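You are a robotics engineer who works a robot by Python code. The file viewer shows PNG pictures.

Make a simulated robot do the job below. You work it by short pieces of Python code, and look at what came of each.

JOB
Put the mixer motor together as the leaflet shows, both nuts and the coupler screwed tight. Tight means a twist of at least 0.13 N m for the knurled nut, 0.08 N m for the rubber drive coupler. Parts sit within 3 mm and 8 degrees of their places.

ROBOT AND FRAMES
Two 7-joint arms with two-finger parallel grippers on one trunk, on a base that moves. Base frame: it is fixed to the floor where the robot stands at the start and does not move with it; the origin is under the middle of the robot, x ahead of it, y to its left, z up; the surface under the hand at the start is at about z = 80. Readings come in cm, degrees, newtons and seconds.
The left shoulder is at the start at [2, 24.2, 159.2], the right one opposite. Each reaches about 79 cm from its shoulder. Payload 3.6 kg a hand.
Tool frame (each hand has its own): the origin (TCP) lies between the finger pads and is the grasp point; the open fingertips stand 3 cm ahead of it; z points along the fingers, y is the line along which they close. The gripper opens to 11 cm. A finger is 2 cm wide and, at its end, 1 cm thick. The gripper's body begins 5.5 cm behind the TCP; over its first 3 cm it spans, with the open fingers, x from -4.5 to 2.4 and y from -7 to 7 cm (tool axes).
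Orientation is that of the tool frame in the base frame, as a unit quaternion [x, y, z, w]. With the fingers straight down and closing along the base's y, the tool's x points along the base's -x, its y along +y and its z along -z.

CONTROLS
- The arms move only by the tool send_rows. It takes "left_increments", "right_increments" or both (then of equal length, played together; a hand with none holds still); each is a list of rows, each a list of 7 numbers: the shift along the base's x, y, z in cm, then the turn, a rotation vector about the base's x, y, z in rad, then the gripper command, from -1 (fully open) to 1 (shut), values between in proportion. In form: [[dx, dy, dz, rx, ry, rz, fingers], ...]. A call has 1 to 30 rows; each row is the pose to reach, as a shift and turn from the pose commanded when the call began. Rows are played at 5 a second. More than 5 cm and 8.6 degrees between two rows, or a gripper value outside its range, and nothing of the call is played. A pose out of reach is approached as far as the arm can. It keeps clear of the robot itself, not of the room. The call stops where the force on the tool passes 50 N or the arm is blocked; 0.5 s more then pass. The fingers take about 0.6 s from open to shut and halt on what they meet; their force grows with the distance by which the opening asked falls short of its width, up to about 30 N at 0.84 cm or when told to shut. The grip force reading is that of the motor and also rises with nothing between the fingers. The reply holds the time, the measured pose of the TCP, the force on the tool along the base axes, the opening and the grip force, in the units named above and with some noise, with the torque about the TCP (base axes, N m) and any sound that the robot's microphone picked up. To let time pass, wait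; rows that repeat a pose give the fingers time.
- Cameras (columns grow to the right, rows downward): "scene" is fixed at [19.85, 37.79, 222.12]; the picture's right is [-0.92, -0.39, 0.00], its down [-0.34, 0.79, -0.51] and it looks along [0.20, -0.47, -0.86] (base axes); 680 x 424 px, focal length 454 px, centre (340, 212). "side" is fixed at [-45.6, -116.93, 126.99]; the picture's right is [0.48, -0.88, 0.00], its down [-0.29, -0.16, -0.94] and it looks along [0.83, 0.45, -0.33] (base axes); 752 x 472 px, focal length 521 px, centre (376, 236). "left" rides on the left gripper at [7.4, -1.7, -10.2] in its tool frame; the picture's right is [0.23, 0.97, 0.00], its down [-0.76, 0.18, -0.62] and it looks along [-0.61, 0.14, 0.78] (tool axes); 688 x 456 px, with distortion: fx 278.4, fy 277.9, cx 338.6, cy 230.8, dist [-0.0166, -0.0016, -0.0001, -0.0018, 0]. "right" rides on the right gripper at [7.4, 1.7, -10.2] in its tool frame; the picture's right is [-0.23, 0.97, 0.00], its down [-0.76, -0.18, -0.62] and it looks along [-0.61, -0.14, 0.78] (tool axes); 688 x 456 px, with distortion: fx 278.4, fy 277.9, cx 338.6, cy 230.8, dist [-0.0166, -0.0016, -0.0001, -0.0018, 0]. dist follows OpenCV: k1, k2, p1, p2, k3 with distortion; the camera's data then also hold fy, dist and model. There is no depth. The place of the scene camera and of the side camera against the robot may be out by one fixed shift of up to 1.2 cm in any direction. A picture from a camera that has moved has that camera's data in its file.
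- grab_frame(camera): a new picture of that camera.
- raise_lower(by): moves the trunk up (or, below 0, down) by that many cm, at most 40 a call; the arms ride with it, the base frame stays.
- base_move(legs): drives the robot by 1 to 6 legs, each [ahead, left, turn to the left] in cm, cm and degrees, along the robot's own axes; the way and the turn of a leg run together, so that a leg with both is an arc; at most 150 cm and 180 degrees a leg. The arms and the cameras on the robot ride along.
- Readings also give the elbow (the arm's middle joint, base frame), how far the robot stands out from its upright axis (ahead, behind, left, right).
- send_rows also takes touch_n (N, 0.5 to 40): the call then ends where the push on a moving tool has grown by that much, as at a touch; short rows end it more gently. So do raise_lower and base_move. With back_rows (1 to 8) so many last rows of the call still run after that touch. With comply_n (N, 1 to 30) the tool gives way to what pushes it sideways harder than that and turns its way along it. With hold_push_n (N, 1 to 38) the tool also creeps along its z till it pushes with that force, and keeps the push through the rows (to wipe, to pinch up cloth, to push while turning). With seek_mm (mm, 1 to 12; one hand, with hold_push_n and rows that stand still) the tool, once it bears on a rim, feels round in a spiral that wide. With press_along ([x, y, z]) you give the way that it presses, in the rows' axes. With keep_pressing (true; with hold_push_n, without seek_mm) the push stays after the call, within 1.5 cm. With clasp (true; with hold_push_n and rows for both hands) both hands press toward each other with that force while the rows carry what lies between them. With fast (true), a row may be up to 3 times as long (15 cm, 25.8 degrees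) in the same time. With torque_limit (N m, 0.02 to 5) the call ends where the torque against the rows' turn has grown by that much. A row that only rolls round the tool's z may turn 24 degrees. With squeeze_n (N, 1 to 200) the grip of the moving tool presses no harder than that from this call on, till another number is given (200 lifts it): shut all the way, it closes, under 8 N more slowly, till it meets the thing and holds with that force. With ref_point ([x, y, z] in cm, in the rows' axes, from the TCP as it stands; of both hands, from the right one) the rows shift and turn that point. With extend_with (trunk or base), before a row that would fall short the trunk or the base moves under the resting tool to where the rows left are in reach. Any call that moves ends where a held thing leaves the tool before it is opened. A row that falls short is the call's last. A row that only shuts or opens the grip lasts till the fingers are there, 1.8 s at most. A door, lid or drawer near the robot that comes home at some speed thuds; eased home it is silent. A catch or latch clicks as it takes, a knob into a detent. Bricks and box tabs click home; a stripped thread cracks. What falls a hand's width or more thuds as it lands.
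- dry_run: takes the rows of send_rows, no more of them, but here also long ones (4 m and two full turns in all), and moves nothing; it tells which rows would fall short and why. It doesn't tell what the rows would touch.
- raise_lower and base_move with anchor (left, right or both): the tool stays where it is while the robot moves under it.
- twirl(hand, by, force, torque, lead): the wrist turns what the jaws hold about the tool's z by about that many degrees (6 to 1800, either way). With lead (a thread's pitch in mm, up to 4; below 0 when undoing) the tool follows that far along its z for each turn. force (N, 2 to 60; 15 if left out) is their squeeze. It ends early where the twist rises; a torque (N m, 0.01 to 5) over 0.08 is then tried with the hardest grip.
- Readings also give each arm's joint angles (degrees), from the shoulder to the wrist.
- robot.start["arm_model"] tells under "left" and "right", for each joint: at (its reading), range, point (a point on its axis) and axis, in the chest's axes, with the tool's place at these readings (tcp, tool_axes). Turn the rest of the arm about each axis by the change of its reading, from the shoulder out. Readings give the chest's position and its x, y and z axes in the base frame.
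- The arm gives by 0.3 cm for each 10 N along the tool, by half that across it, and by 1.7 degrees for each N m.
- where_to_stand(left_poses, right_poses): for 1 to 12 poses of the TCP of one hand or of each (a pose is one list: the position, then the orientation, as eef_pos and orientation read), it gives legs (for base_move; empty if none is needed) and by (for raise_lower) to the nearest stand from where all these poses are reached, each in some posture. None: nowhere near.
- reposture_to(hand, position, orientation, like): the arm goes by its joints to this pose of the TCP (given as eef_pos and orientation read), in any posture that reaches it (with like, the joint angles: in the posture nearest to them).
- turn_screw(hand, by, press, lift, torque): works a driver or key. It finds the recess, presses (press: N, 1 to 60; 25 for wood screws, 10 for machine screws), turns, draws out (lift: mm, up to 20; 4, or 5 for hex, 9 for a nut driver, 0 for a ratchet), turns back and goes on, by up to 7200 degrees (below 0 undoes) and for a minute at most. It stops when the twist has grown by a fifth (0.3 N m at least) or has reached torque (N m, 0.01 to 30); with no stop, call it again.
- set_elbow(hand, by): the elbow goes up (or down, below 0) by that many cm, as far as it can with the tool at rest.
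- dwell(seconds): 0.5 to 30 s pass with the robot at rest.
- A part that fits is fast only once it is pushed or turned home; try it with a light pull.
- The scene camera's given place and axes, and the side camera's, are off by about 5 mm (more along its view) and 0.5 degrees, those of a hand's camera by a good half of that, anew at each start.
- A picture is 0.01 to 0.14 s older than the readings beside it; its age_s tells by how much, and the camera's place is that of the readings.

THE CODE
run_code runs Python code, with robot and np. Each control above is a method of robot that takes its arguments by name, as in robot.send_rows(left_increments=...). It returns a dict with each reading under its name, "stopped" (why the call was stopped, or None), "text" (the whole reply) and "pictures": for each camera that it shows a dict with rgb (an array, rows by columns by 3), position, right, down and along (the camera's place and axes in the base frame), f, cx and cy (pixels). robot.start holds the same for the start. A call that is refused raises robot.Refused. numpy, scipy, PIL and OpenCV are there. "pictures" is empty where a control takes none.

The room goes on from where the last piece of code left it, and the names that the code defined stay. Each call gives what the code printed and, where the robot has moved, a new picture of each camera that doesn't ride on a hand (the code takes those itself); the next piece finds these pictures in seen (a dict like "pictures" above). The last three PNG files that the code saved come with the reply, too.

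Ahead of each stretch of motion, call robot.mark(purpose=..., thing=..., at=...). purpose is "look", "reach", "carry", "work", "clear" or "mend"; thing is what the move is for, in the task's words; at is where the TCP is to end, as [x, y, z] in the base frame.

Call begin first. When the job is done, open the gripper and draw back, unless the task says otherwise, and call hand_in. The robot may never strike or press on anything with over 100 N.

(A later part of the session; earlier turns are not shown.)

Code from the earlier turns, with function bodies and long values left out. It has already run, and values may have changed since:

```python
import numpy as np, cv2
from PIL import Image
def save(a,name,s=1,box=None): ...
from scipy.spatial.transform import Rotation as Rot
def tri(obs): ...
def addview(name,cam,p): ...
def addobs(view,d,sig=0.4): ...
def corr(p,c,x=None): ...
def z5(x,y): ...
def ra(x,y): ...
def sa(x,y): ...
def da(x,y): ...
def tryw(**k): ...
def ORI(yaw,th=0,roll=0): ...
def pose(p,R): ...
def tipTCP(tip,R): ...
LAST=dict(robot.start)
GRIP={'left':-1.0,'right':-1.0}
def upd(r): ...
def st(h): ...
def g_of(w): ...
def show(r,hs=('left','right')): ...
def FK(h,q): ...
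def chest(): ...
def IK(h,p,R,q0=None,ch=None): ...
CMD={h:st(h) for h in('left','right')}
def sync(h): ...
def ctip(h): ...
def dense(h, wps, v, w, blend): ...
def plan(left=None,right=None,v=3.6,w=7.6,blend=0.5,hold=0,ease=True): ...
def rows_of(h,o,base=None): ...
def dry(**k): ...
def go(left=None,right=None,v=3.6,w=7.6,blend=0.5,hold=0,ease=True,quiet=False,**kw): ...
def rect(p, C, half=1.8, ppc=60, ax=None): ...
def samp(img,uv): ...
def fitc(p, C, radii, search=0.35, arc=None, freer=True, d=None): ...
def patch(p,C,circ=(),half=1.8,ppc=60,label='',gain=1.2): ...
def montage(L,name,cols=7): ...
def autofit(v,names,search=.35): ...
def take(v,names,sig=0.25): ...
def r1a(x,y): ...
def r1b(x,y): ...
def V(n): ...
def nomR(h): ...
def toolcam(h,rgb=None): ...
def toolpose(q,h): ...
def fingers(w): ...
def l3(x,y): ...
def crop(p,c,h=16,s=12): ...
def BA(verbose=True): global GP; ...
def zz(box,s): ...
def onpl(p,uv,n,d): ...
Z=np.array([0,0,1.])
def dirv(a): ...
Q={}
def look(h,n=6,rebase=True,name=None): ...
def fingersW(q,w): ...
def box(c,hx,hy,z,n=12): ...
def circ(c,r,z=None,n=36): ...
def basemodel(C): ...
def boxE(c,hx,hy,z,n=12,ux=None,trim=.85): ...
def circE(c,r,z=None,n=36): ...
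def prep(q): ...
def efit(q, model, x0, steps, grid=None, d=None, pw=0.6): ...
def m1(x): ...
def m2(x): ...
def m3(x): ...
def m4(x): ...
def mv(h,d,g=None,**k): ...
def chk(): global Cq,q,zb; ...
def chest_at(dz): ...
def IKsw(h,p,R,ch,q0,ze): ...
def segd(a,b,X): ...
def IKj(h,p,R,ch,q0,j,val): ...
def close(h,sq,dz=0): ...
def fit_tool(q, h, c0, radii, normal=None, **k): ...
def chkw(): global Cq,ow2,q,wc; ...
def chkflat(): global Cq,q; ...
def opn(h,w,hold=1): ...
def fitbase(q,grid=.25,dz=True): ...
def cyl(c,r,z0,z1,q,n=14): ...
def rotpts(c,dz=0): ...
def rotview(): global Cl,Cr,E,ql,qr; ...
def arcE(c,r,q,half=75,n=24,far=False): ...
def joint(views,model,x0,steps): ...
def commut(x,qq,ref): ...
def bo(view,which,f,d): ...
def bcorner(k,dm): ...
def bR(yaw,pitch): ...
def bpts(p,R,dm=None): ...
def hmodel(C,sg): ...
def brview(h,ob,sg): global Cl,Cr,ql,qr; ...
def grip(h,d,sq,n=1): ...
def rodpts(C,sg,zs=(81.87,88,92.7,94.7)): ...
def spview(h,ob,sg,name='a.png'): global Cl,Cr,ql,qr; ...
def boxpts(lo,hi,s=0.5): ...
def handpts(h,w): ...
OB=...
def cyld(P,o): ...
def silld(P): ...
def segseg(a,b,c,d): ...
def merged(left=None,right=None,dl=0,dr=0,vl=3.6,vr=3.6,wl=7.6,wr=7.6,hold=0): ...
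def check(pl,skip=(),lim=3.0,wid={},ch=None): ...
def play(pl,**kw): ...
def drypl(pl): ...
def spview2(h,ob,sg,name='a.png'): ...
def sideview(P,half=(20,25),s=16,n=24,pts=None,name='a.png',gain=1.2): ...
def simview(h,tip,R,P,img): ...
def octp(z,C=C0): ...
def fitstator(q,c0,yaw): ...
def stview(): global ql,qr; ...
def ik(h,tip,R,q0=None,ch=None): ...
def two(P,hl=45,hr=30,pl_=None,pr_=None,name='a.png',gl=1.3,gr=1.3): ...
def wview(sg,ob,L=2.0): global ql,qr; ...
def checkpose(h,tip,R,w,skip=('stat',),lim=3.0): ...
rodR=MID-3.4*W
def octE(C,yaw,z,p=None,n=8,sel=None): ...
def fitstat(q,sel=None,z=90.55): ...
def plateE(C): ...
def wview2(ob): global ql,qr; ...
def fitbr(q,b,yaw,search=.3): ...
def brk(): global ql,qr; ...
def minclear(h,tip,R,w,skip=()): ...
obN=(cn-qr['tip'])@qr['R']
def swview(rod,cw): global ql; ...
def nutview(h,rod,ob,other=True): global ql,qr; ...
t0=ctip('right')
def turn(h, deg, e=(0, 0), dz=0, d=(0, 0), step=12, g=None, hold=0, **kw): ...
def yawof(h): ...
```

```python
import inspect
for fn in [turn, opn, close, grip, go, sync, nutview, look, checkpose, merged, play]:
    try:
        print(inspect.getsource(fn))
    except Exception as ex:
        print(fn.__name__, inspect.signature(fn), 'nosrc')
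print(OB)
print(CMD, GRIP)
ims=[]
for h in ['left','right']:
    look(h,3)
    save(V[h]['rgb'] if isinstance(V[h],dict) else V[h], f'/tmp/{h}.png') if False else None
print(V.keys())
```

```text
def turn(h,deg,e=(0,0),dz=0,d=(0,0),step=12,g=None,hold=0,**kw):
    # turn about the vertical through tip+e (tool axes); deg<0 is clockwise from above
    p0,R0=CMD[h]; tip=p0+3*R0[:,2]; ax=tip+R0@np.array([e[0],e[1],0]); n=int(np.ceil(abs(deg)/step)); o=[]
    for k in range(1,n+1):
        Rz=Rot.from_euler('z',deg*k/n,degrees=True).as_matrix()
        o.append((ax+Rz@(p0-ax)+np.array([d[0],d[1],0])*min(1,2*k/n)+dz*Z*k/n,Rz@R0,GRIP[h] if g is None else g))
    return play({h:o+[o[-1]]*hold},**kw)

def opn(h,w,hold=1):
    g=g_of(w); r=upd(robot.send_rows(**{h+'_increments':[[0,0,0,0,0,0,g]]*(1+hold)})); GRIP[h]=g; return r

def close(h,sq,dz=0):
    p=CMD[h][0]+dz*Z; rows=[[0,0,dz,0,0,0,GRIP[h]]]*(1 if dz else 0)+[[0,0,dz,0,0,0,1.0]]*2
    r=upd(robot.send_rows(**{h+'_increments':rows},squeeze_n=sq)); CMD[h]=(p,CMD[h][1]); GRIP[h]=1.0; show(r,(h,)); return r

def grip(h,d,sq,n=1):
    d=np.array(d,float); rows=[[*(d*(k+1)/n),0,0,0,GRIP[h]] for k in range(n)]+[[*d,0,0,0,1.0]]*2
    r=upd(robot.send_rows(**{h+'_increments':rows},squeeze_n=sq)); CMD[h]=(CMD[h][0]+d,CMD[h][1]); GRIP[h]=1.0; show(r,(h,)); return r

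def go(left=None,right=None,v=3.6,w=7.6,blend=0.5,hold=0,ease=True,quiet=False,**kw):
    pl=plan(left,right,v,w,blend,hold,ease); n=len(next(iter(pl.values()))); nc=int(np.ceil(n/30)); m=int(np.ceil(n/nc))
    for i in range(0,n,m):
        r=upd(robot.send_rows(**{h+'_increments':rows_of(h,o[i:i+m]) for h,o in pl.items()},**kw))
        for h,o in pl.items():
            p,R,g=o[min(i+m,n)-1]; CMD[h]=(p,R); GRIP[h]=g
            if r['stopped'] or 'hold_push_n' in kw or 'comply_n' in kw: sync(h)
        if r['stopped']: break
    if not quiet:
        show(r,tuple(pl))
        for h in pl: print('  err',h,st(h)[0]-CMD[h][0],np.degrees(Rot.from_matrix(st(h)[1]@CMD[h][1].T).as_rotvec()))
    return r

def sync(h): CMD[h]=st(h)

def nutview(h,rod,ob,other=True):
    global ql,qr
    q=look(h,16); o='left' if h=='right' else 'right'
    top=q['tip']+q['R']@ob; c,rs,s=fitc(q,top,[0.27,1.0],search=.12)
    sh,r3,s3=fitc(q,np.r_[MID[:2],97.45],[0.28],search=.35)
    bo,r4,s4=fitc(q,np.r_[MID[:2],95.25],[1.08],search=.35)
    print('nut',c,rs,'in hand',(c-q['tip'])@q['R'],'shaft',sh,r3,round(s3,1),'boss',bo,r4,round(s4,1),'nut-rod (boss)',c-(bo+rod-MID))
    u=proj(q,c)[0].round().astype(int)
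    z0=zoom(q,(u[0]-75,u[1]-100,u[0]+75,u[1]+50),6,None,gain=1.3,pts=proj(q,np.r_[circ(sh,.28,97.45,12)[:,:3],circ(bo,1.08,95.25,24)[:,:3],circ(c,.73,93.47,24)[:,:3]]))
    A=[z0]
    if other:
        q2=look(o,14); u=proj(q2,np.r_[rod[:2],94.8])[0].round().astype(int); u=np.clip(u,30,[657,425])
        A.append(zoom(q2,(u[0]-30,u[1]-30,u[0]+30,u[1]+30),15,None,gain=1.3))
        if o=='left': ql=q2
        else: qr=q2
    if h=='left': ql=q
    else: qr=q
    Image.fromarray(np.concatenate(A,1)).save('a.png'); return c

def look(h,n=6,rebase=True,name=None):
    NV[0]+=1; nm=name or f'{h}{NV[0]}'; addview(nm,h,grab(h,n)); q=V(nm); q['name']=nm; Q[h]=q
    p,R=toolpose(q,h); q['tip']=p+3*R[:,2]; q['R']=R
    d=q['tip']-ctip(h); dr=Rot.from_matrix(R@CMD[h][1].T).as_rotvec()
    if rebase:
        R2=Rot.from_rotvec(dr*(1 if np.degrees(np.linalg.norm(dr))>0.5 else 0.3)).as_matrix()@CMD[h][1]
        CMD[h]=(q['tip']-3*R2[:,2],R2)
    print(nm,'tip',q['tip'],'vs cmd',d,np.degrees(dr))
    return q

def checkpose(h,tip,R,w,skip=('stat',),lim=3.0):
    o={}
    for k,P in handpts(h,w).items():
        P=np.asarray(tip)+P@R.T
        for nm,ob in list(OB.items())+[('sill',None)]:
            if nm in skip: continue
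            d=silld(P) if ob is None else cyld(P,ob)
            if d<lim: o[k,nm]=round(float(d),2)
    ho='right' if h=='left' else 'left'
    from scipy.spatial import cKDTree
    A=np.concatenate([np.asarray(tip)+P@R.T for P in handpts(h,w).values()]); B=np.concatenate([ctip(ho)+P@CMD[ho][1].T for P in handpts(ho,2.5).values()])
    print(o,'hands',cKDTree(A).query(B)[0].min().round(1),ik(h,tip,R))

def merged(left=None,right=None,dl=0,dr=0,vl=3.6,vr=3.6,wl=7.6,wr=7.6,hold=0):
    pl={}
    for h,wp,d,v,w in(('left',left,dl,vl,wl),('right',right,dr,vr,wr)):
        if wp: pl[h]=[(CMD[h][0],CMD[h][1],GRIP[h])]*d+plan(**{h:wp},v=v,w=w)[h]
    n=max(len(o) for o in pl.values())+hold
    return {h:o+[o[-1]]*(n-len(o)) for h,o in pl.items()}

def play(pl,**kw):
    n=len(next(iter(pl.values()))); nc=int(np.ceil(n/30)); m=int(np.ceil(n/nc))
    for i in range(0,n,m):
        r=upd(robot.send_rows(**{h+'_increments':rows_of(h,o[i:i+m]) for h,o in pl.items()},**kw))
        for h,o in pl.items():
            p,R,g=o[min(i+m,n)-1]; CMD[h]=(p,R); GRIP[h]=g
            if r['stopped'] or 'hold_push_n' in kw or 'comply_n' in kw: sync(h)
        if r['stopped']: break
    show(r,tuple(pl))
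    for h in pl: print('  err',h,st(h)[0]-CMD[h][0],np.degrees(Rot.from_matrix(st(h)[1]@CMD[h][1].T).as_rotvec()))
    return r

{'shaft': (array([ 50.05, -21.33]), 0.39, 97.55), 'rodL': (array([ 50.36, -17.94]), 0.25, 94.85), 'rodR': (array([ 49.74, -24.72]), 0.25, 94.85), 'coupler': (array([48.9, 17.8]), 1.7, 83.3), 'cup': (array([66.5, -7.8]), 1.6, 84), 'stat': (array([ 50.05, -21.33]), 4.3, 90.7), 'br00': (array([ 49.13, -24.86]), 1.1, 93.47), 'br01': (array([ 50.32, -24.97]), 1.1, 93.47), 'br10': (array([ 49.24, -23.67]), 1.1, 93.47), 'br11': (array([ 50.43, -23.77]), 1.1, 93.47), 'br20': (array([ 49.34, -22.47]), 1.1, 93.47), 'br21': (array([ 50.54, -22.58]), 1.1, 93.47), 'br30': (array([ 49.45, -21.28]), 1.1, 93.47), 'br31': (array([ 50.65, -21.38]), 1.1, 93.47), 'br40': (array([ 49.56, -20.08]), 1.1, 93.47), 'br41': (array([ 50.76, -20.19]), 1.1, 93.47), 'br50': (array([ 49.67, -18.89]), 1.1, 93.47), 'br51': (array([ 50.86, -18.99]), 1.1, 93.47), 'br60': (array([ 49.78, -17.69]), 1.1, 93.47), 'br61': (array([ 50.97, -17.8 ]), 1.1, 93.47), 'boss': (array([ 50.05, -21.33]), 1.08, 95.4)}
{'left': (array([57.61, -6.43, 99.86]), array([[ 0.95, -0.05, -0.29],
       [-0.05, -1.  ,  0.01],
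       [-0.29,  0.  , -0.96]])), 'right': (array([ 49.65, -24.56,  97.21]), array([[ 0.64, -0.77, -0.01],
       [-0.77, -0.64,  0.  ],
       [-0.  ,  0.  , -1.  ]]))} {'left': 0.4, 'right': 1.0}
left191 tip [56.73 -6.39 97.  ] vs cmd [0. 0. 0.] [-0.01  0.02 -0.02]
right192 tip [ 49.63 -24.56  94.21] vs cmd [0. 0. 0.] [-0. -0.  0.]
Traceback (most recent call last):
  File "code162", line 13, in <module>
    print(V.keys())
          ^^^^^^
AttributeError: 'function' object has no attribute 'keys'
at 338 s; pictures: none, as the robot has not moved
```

```python
c=nutview('right',rodR,obN)
print(st('right'), obN)
Image.fromarray(Q['right']['rgb'].astype(np.uint8)).save('b.png') if 'rgb' in Q['right'] else print(Q['right'].keys())
Image.fromarray(Q['left']['rgb'].astype(np.uint8)).save('c.png') if 'rgb' in Q['left'] else None
print(LAST['text'] if isinstance(LAST,dict) and 'text' in LAST else type(LAST))
```

```text
right193 tip [ 49.63 -24.56  94.21] vs cmd [0. 0. 0.] [-0. -0.  0.]
nut [ 49.7  -24.57  94.75] [0.28 1.02] in hand [ 0.04 -0.05 -0.54] shaft [ 49.84 -21.44  97.45] [0.28] 6.6 boss [ 49.66 -21.52  95.25] [1.05] 4.2 nut-rod (boss) [ 0.34  0.34 -0.5 ]
left194 tip [56.73 -6.39 97.  ] vs cmd [0. 0. 0.] [-0.01  0.02 -0.02]
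(array([ 49.64, -24.61,  97.1 ]), array([[ 0.64, -0.77, -0.  ],
       [-0.77, -0.64, -0.  ],
       [-0.  ,  0.  , -1.  ]])) [ 0.04 -0.06 -0.54]
clock: 337.8
left_eef_pos: [57.74, -6.45, 99.86]
left_orientation: [0.988, -0.027, -0.149, -0.002]
left_contact_force: [0.1, 0.0, -0.6]
left_mean force: [-0.21, -0.34, -0.1]
left_torque: [-0.01, 0.04, 0.02]
left_gripper_width: 3.22
left_gripper_force: 0.0
left_joint angles: [101.7, 6.9, -84.4, 63.1, 152.0, -133.7, -75.0]
left_elbow: [44.75, 15.24, 115.45]
right_eef_pos: [49.64, -24.61, 97.1]
right_orientation: [0.906, -0.423, -0.001, 0.001]
right_contact_force: [-2.2, 0.7, 1.6]
right_mean force: [-1.31, 0.45, 1.51]
right_torque: [0.04, 0.0, -0.03]
right_gripper_width: 1.9
right_gripper_force: 18.0
right_joint angles: [106.0, 39.9, -93.3, 114.8, 128.2, -107.3, -21.0]
right_elbow: [39.45, -51.56, 116.48]
right joints allow a turn about the tool's z of: [230.0, -180.0]
trunk travel left (down, up): [-26.1, 50.2]
robot x, y, heading: [4.92, -10.06, -0.1]
stands out: [65.8, 31.8, 31.9, 48.2]
chest position: [11.66, -9.86, 114.82]
chest axes: [[0.9828, 0.0023, -0.1846], [-0.0024, 1.0, 0.0], [0.1846, 0.0005, 0.9828]]
at 338 s; pictures: a.png, b.png, c.png
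```

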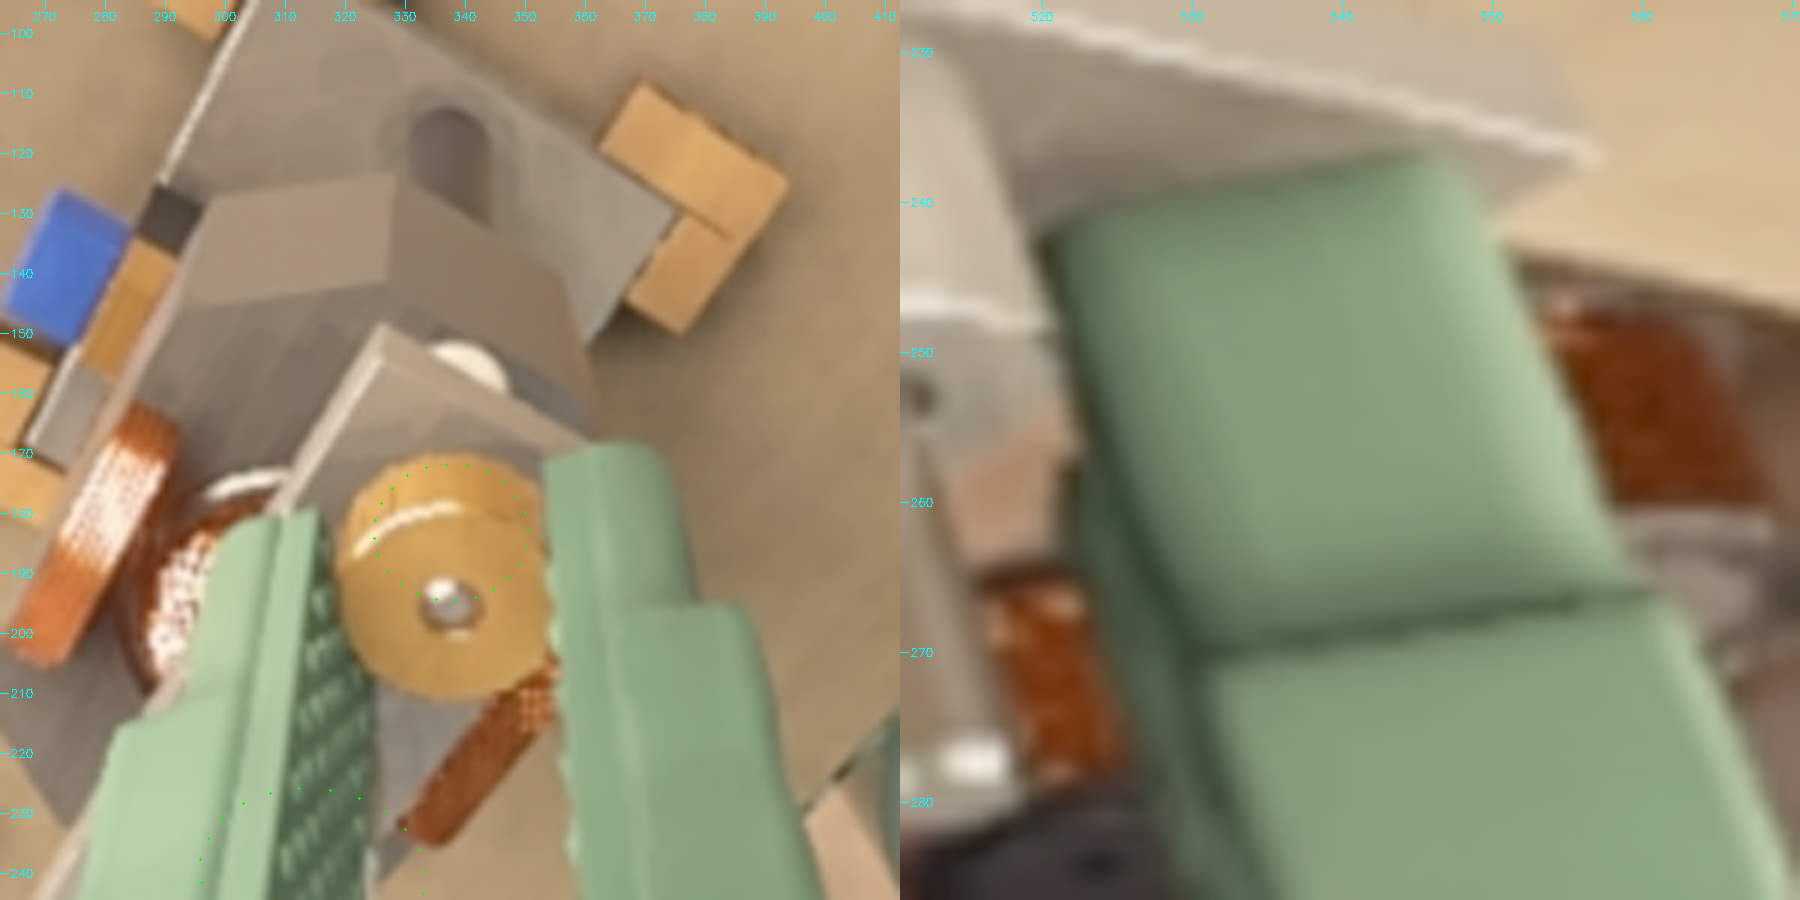

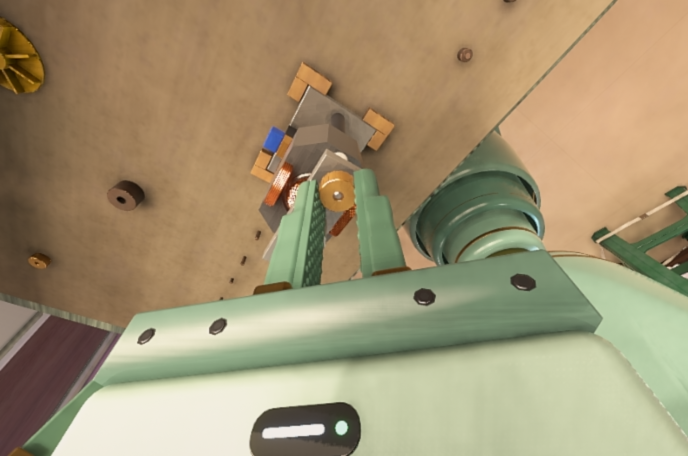

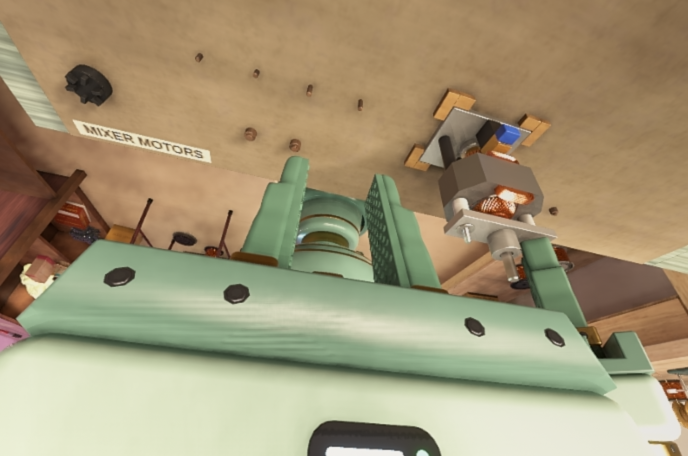

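```python
robot.mark(purpose='work',thing='knurled nut (screw it down on the right rod)',at=[49.65,-24.6,97.1])
CMD['right']=(CMD['right'][0]-0.08*Z,CMD['right'][1]) if False else CMD['right']
r=turn('right',-90,e=(0.1,0),dz=-0.03,step=15,hold=2,torque_limit=0.12)
print(r['text'])
print(yawof('right'))
c=nutview('right',rodR,obN)
```

```text
t 339.5 stopped: None
  right tcp [ 49.98 -24.69  97.05] tip [ 49.99 -24.67  94.05] z [ 0.    0.01 -1.  ] y [-0.65  0.76  0.  ] F [-1.0, 3.7, -0.4] T [0.01, 0.03, -0.01] w 1.86 gf 17.8 
     q [118.9, 38.2, -108.9, 114.7, 127.6, -92.1, 60.4] elb [38.53, -50.98, 121.71]
  | right joints allow a turn about the tool's z of: [140.0, -270.0]
  err right [ 0.21 -0.1  -0.13] [ 0.   -0.12  0.25]
clock: 339.5
left_eef_pos: [57.75, -6.42, 99.86]
left_orientation: [0.988, -0.027, -0.149, -0.002]
left_contact_force: [0.2, -0.2, 0.2]
left_mean force: [0.3, 0.19, 0.03]
left_torque: [0.02, -0.01, 0.01]
left_gripper_width: 3.22
left_gripper_force: 0.1
left_joint angles: [101.7, 6.9, -84.4, 63.1, 152.0, -133.7, -75.0]
left_elbow: [44.75, 15.24, 115.45]
right_eef_pos: [49.98, -24.69, 97.05]
right_orientation: [-0.344, 0.939, 0.002, 0.002]
right_contact_force: [-1.0, 3.7, -0.4]
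right_mean force: [-0.12, 3.81, 0.48]
right_torque: [0.01, 0.03, -0.01]
right_gripper_width: 1.86
right_gripper_force: 17.8
right_joint angles: [118.9, 38.2, -108.9, 114.7, 127.6, -92.1, 60.4]
right_elbow: [38.53, -50.98, 121.71]
right joints allow a turn about the tool's z of: [140.0, -270.0]
trunk travel left (down, up): [-26.1, 50.2]
robot x, y, heading: [4.91, -10.06, -0.1]
stands out: [65.8, 31.8, 31.9, 48.2]
chest position: [11.68, -9.82, 114.82]
chest axes: [[0.9828, 0.0024, -0.1848], [-0.0025, 1.0, -0.0004], [0.1848, 0.0008, 0.9828]]
40.23998171383973
right195 tip [ 49.95 -24.64  94.05] vs cmd [ 0.18 -0.07 -0.13] [-0.01 -0.09  0.08]
nut [ 50.03 -24.66  94.59] [0.24 0.99] in hand [-0.05 -0.06 -0.54] shaft [ 50.13 -21.29  97.45] [0.25] 4.5 boss [ 50.13 -21.46  95.25] [1.1] 3.5 nut-rod (boss) [ 0.21  0.18 -0.66]
left196 tip [56.74 -6.36 96.99] vs cmd [ 0.01  0.03 -0.01] [-0.03  0.02 -0.01]
at 340 s; pictures: scene, side, a.png
```

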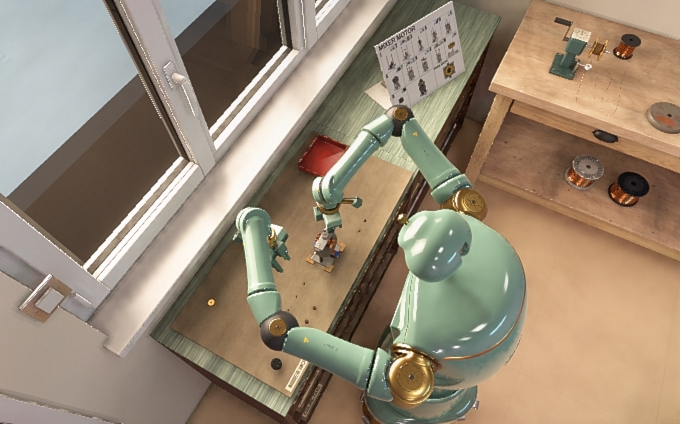

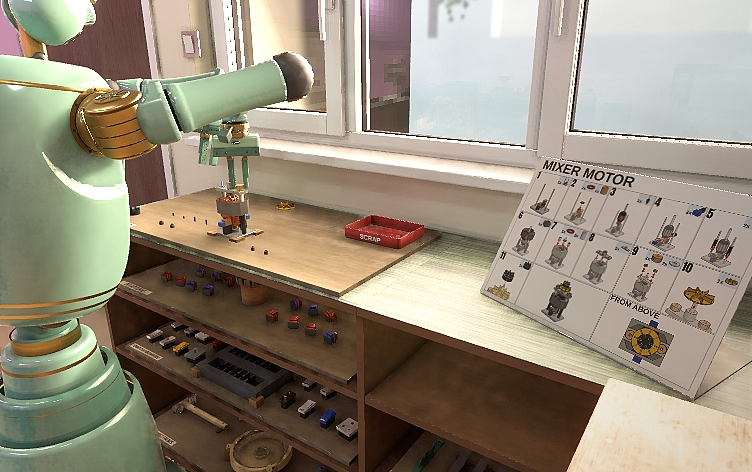

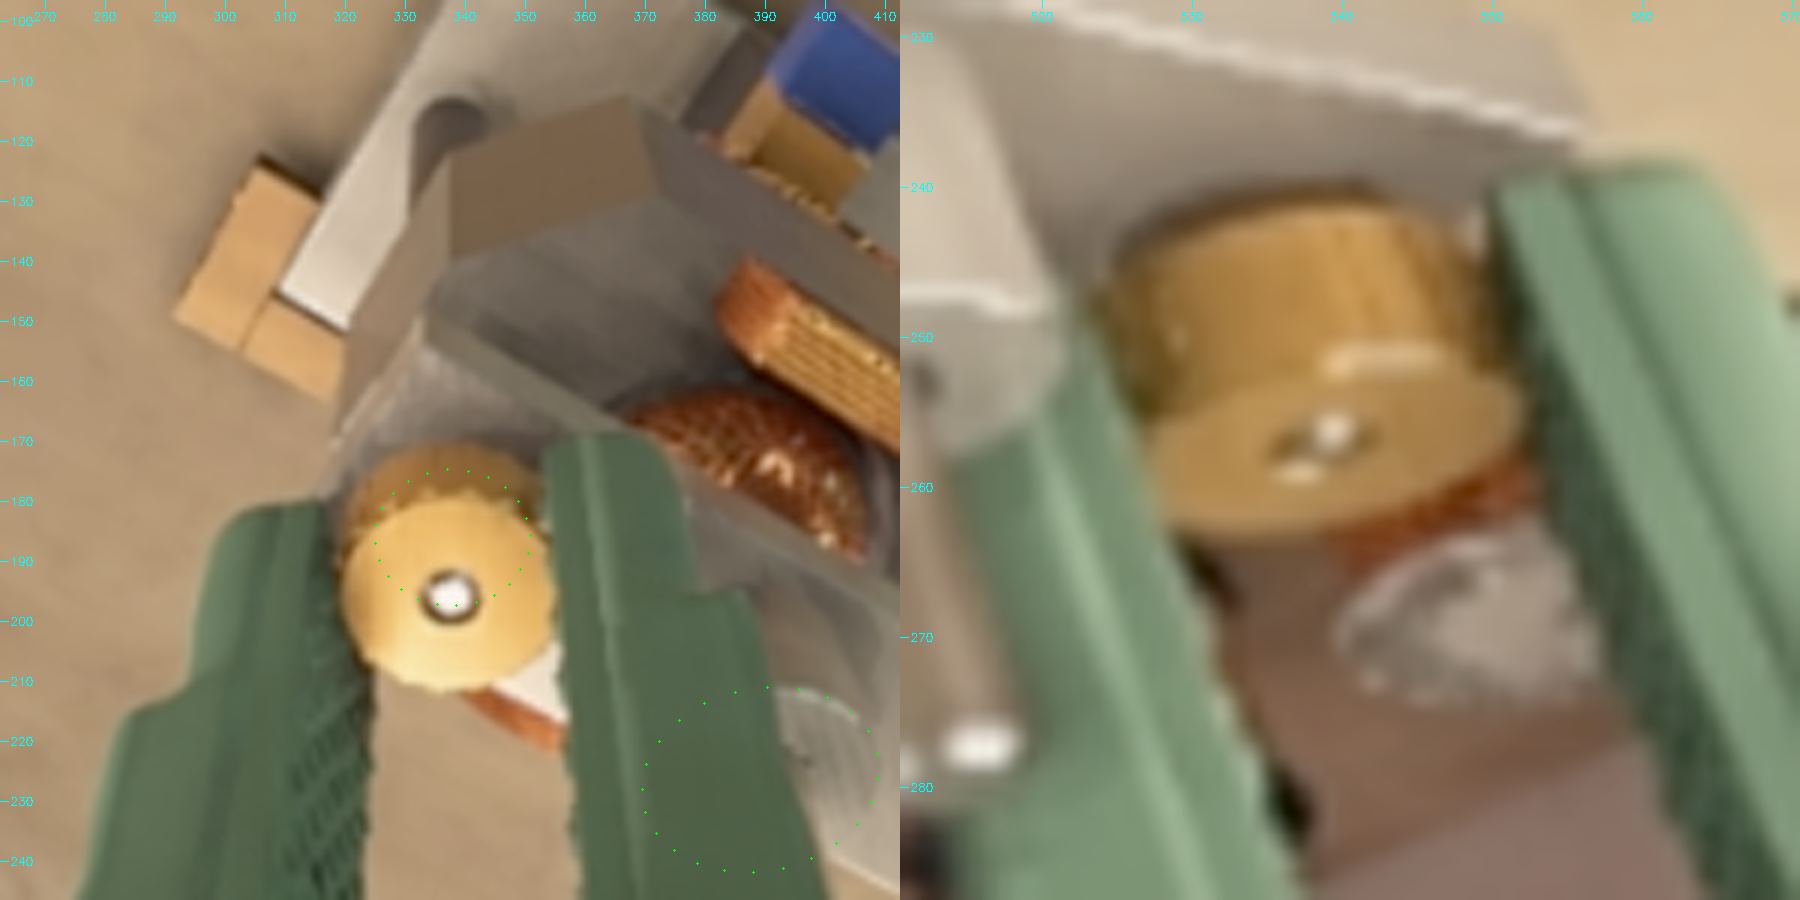

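```python
robot.mark(purpose='work',thing='knurled nut (screw it down on the right rod)',at=[49.77,-24.72,97.0])
sync('right')
r=opn('right',2.65,hold=0); show(r,('right',))
c1=nutview('right',rodR,obN)
Image.open('a.png').save('b.png')
```

```text
t 340.5 stopped: None
  right tcp [ 49.85 -24.69  96.97] tip [ 49.86 -24.68  93.97] z [ 0.  0. -1.] y [-0.65  0.76  0.  ] F [0.0, -0.1, -0.1] T [-0.02, 0.0, 0.01] w 2.68 gf 0.1 
     q [118.9, 38.1, -109.0, 114.7, 127.5, -92.1, 60.5] elb [38.53, -50.98, 121.71]
  | right joints allow a turn about the tool's z of: [140.0, -270.0]
right197 tip [ 49.85 -24.74  94.07] vs cmd [-0.14 -0.07  0.02] [-0.15  0.04 -0.12]
nut [ 49.98 -24.66  94.61] [0.24 0.99] in hand [-0.16 -0.02 -0.54] shaft [ 50.41 -21.07  97.45] [0.28] 2.9 boss [ 50.26 -21.56  95.25] [1.09] 4.5 nut-rod (boss) [ 0.03  0.29 -0.64]
left198 tip [56.75 -6.4  96.99] vs cmd [ 0.02 -0.04  0.  ] [ 0.01  0.02 -0.01]
at 341 s; pictures: scene, side, a.png, b.png
```

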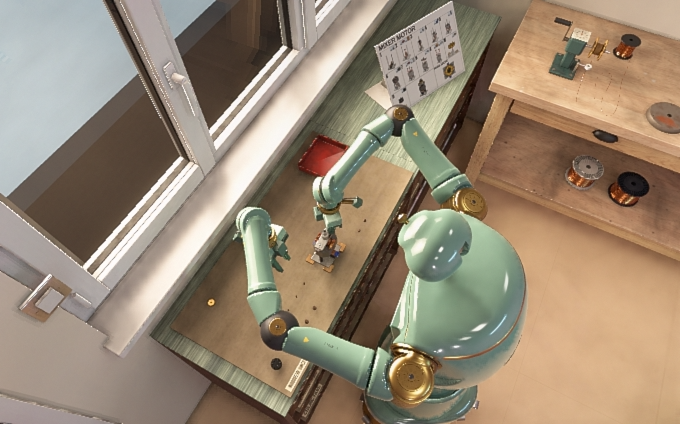

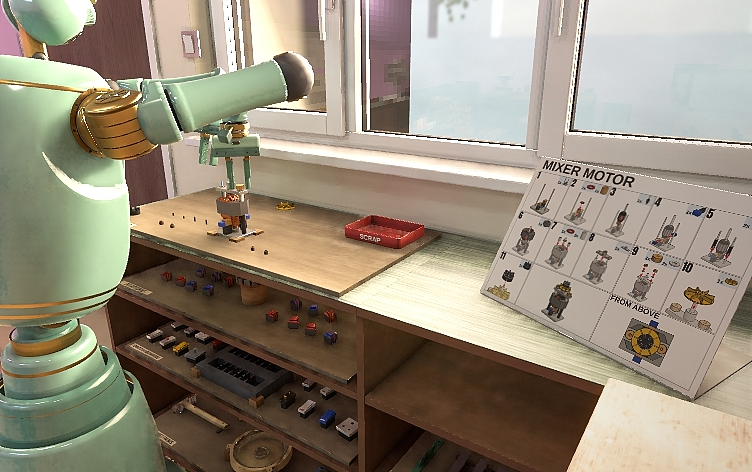

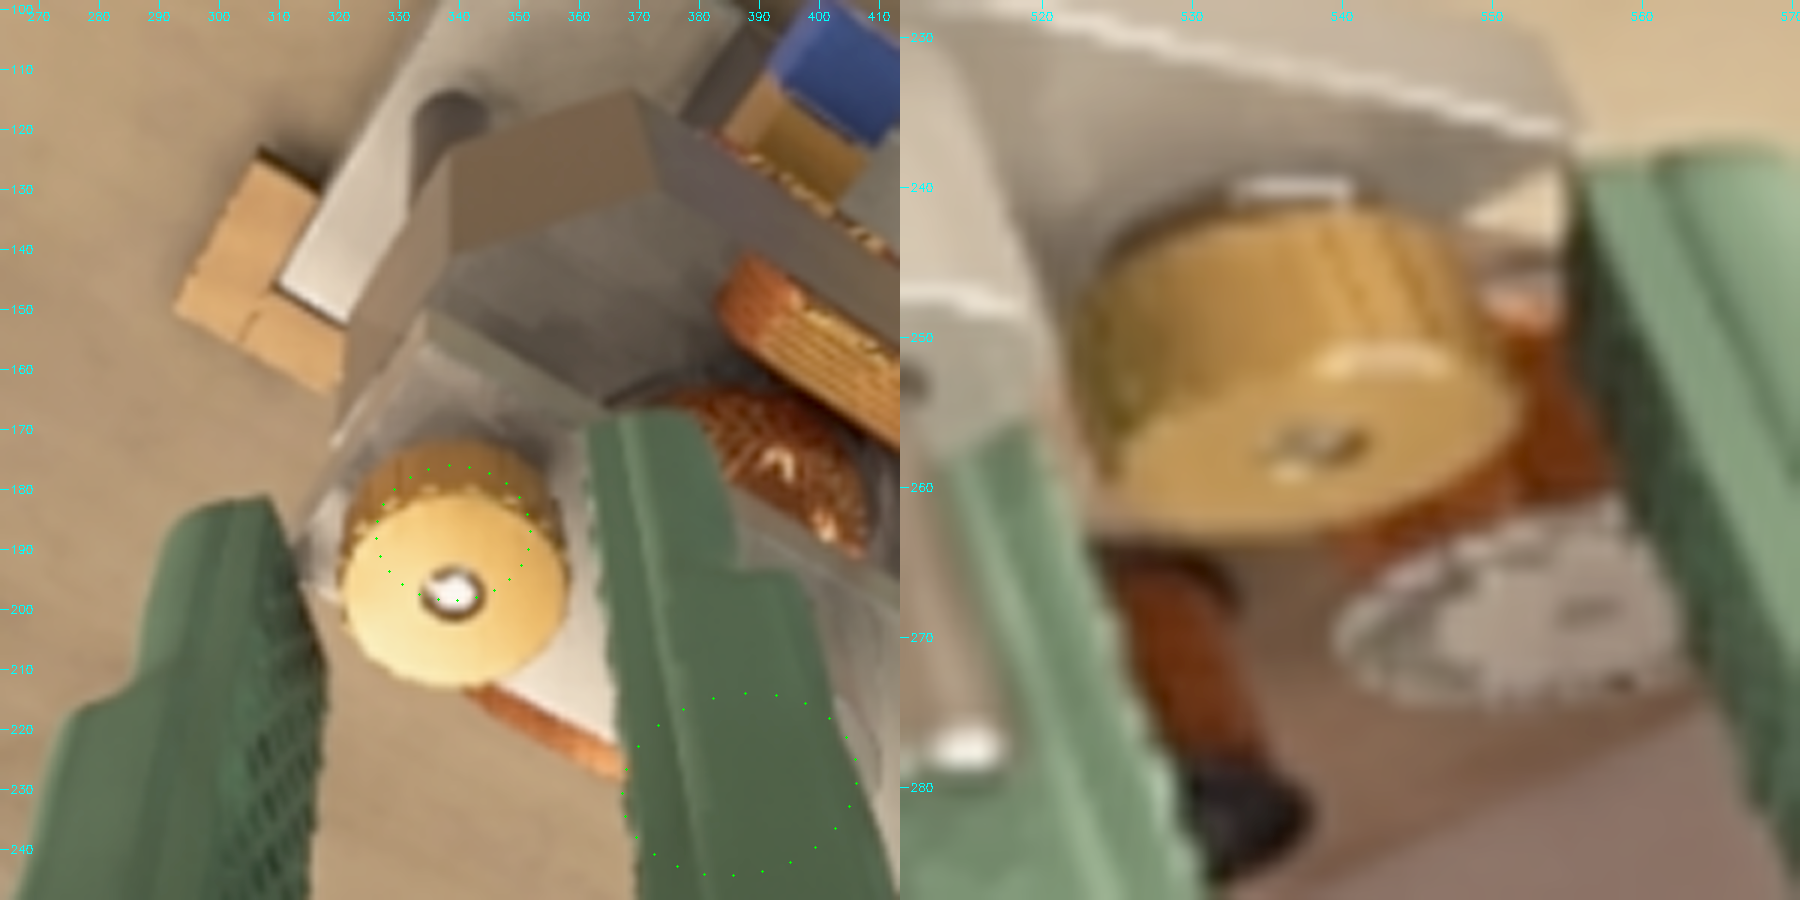

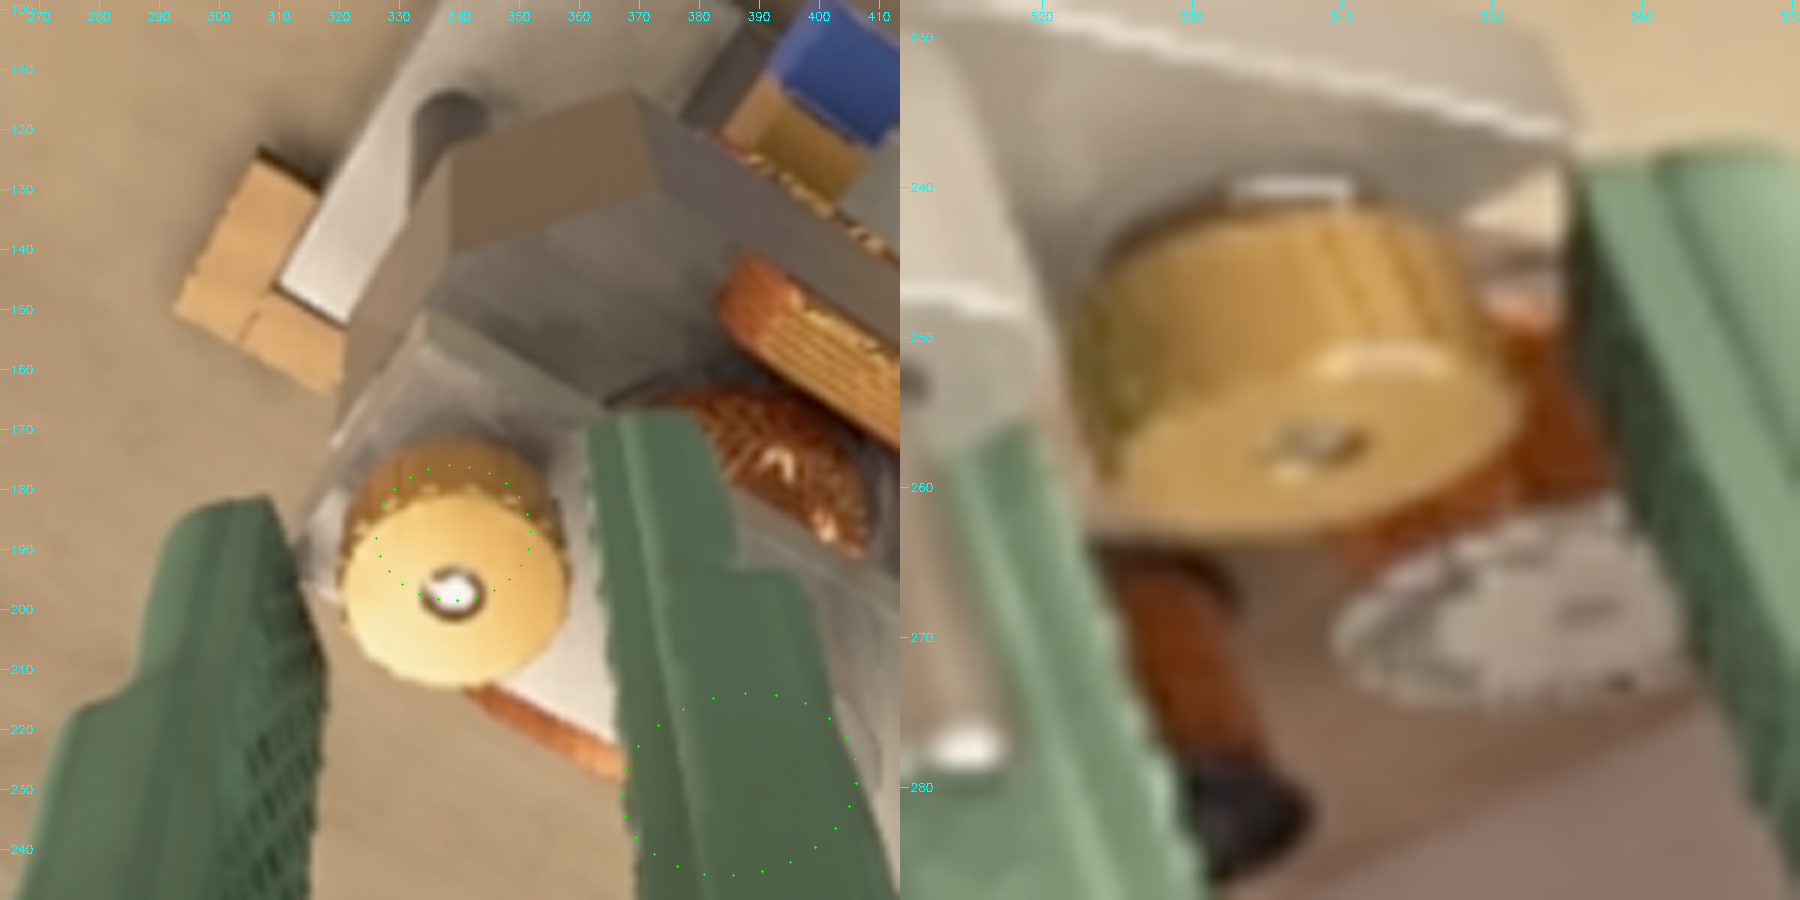

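```python
r=turn('right',92,e=(0,0),d=(-0.05,0.0),dz=0,step=20,hold=1)
c2=nutview('right',rodR,obN); print(yawof('right'))
```

```text
t 342.1 stopped: None
  right tcp [ 49.69 -24.67  96.89] tip [ 49.68 -24.67  93.89] z [-0. -0. -1.] y [-0.74 -0.67  0.  ] F [0.3, 0.2, -0.4] T [0.01, 0.04, 0.02] w 2.68 gf 0.1 
     q [105.4, 40.0, -92.9, 114.5, 128.1, -107.7, -23.2] elb [39.48, -51.54, 116.53]
  | right joints allow a turn about the tool's z of: [230.0, -180.0]
  err right [-0.12  0.08 -0.18] [-0.13  0.   -0.1 ]
right199 tip [ 49.81 -24.71  94.05] vs cmd [ 0.01  0.03 -0.02] [-0.14 -0.   -0.13]
nut [ 49.73 -24.54  94.6 ] [0.19 1.02] in hand [-0.18 -0.06 -0.54] shaft [ 50.39 -21.31  97.45] [0.24] 7.0 boss [ 50.11 -21.27  95.25] [1.09] 4.8 nut-rod (boss) [-0.07  0.12 -0.65]
left200 tip [56.75 -6.38 97.  ] vs cmd [-0.01  0.03  0.01] [-0.    0.01  0.01]
132.09800825256332
at 342 s; pictures: scene, side, a.png
```

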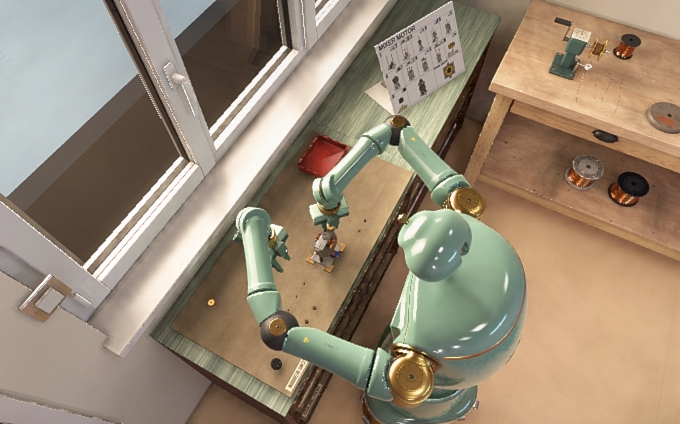

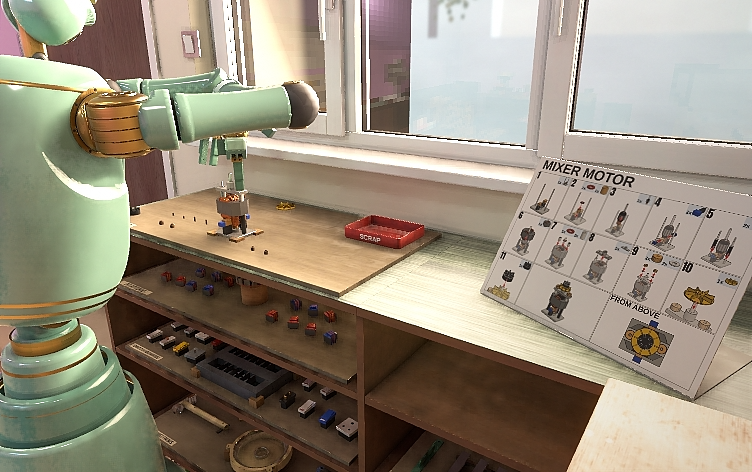

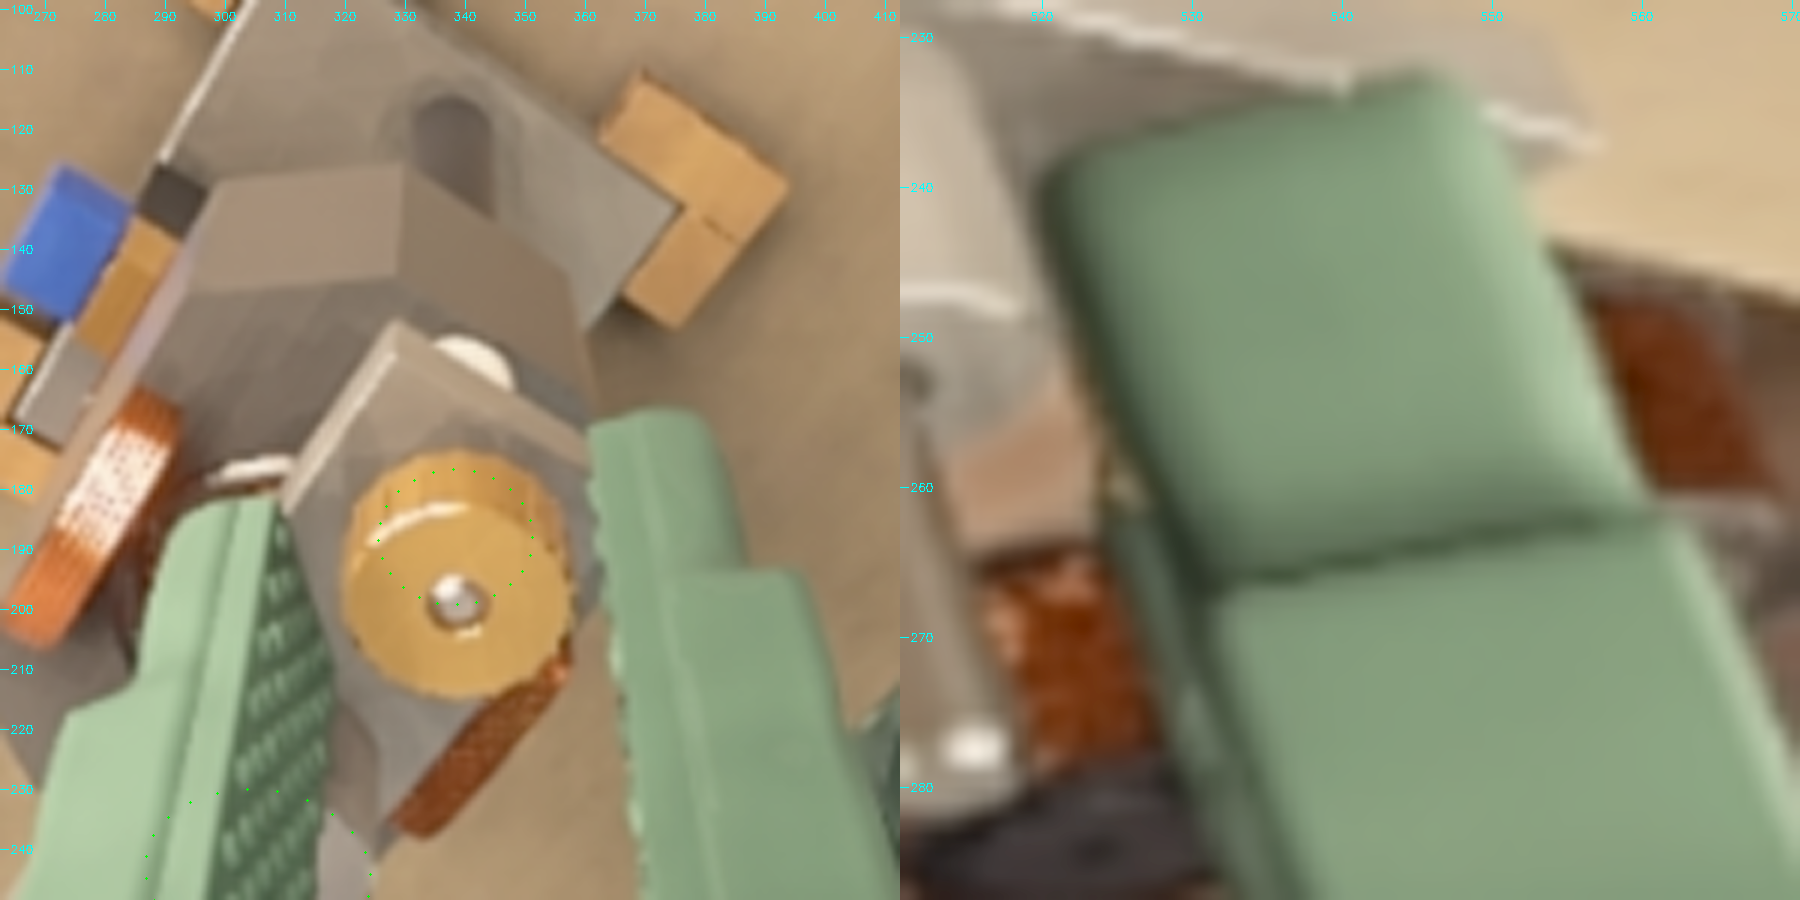

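```python
r=upd(robot.twirl(hand='right',by=95,force=20,torque=0.2,lead=0.8)); print(r['text'][:1800]); print(r.keys())
sync('right'); print(yawof('right'))
c2=nutview('right',rodR,obN)
```

```text
clock: 348.3
left_eef_pos: [57.76, -6.46, 99.85]
left_orientation: [0.988, -0.027, -0.149, -0.002]
left_contact_force: [0.1, 0.1, 0.7]
left_mean force: [0.04, 0.42, 0.04]
left_torque: [-0.01, -0.01, 0.0]
left_gripper_width: 3.22
left_gripper_force: 0.0
left_joint angles: [101.7, 6.9, -84.4, 63.1, 152.0, -133.7, -75.0]
left_elbow: [44.78, 15.46, 115.44]
right_eef_pos: [49.68, -24.72, 96.91]
right_orientation: [-0.318, 0.948, 0.002, -0.001]
right_contact_force: [0.0, -0.3, -0.2]
right_mean force: [0.06, -0.04, -0.47]
right_torque: [-0.02, -0.02, -0.02]
right_gripper_width: 2.98
right_gripper_force: 0.1
right_joint angles: [119.5, 38.0, -109.7, 114.7, 127.8, -91.7, 63.2]
right_elbow: [39.26, -50.8, 122.13]
trunk travel left (down, up): [-26.1, 50.2]
robot x, y, heading: [4.92, -10.06, -0.1]
stands out: [65.8, 31.8, 31.9, 48.2]
chest position: [11.69, -9.87, 114.82]
chest axes: [[0.9828, 0.0024, -0.1848], [-0.0024, 1.0, 0.0001], [0.1848, 0.0004, 0.9828]]
fingers rolled: 95.0
strokes: 2
dict_keys(['stopped', 'text', 'clock', 'left_eef_pos', 'left_orientation', 'left_contact_force', 'left_mean force', 'left_torque', 'left_gripper_width', 'left_gripper_force', 'left_joint angles', 'left_elbow', 'right_eef_pos', 'right_orientation', 'right_contact_force', 'right_mean force', 'right_torque', 'right_gripper_width', 'right_gripper_force', 'right_joint angles', 'right_elbow', 'trunk travel left (down, up)', 'robot x, y, heading', 'stands out', 'chest position', 'chest axes', 'fingers rolled', 'strokes', 'pictures'])
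37.087417856382146
right201 tip [ 49.83 -24.84  94.1 ] vs cmd [ 0.16 -0.13  0.19] [-0.04  0.15  0.  ]
nut [ 50.07 -24.75  94.64] [0.23 1.  ] in hand [-0.24 -0.06 -0.55] shaft [ 49.51 -21.03  97.45] [0.21] 4.8 boss [ 50.09 -21.64  95.25] [1.09] 4.1 nut-rod (boss) [ 0.28  0.28 -0.61]
left202 tip [56.76 -6.4  96.98] vs cmd [ 0.01 -0.02 -0.02] [ 0.01  0.01 -0.  ]
at 348 s; pictures: scene, side, a.png
```

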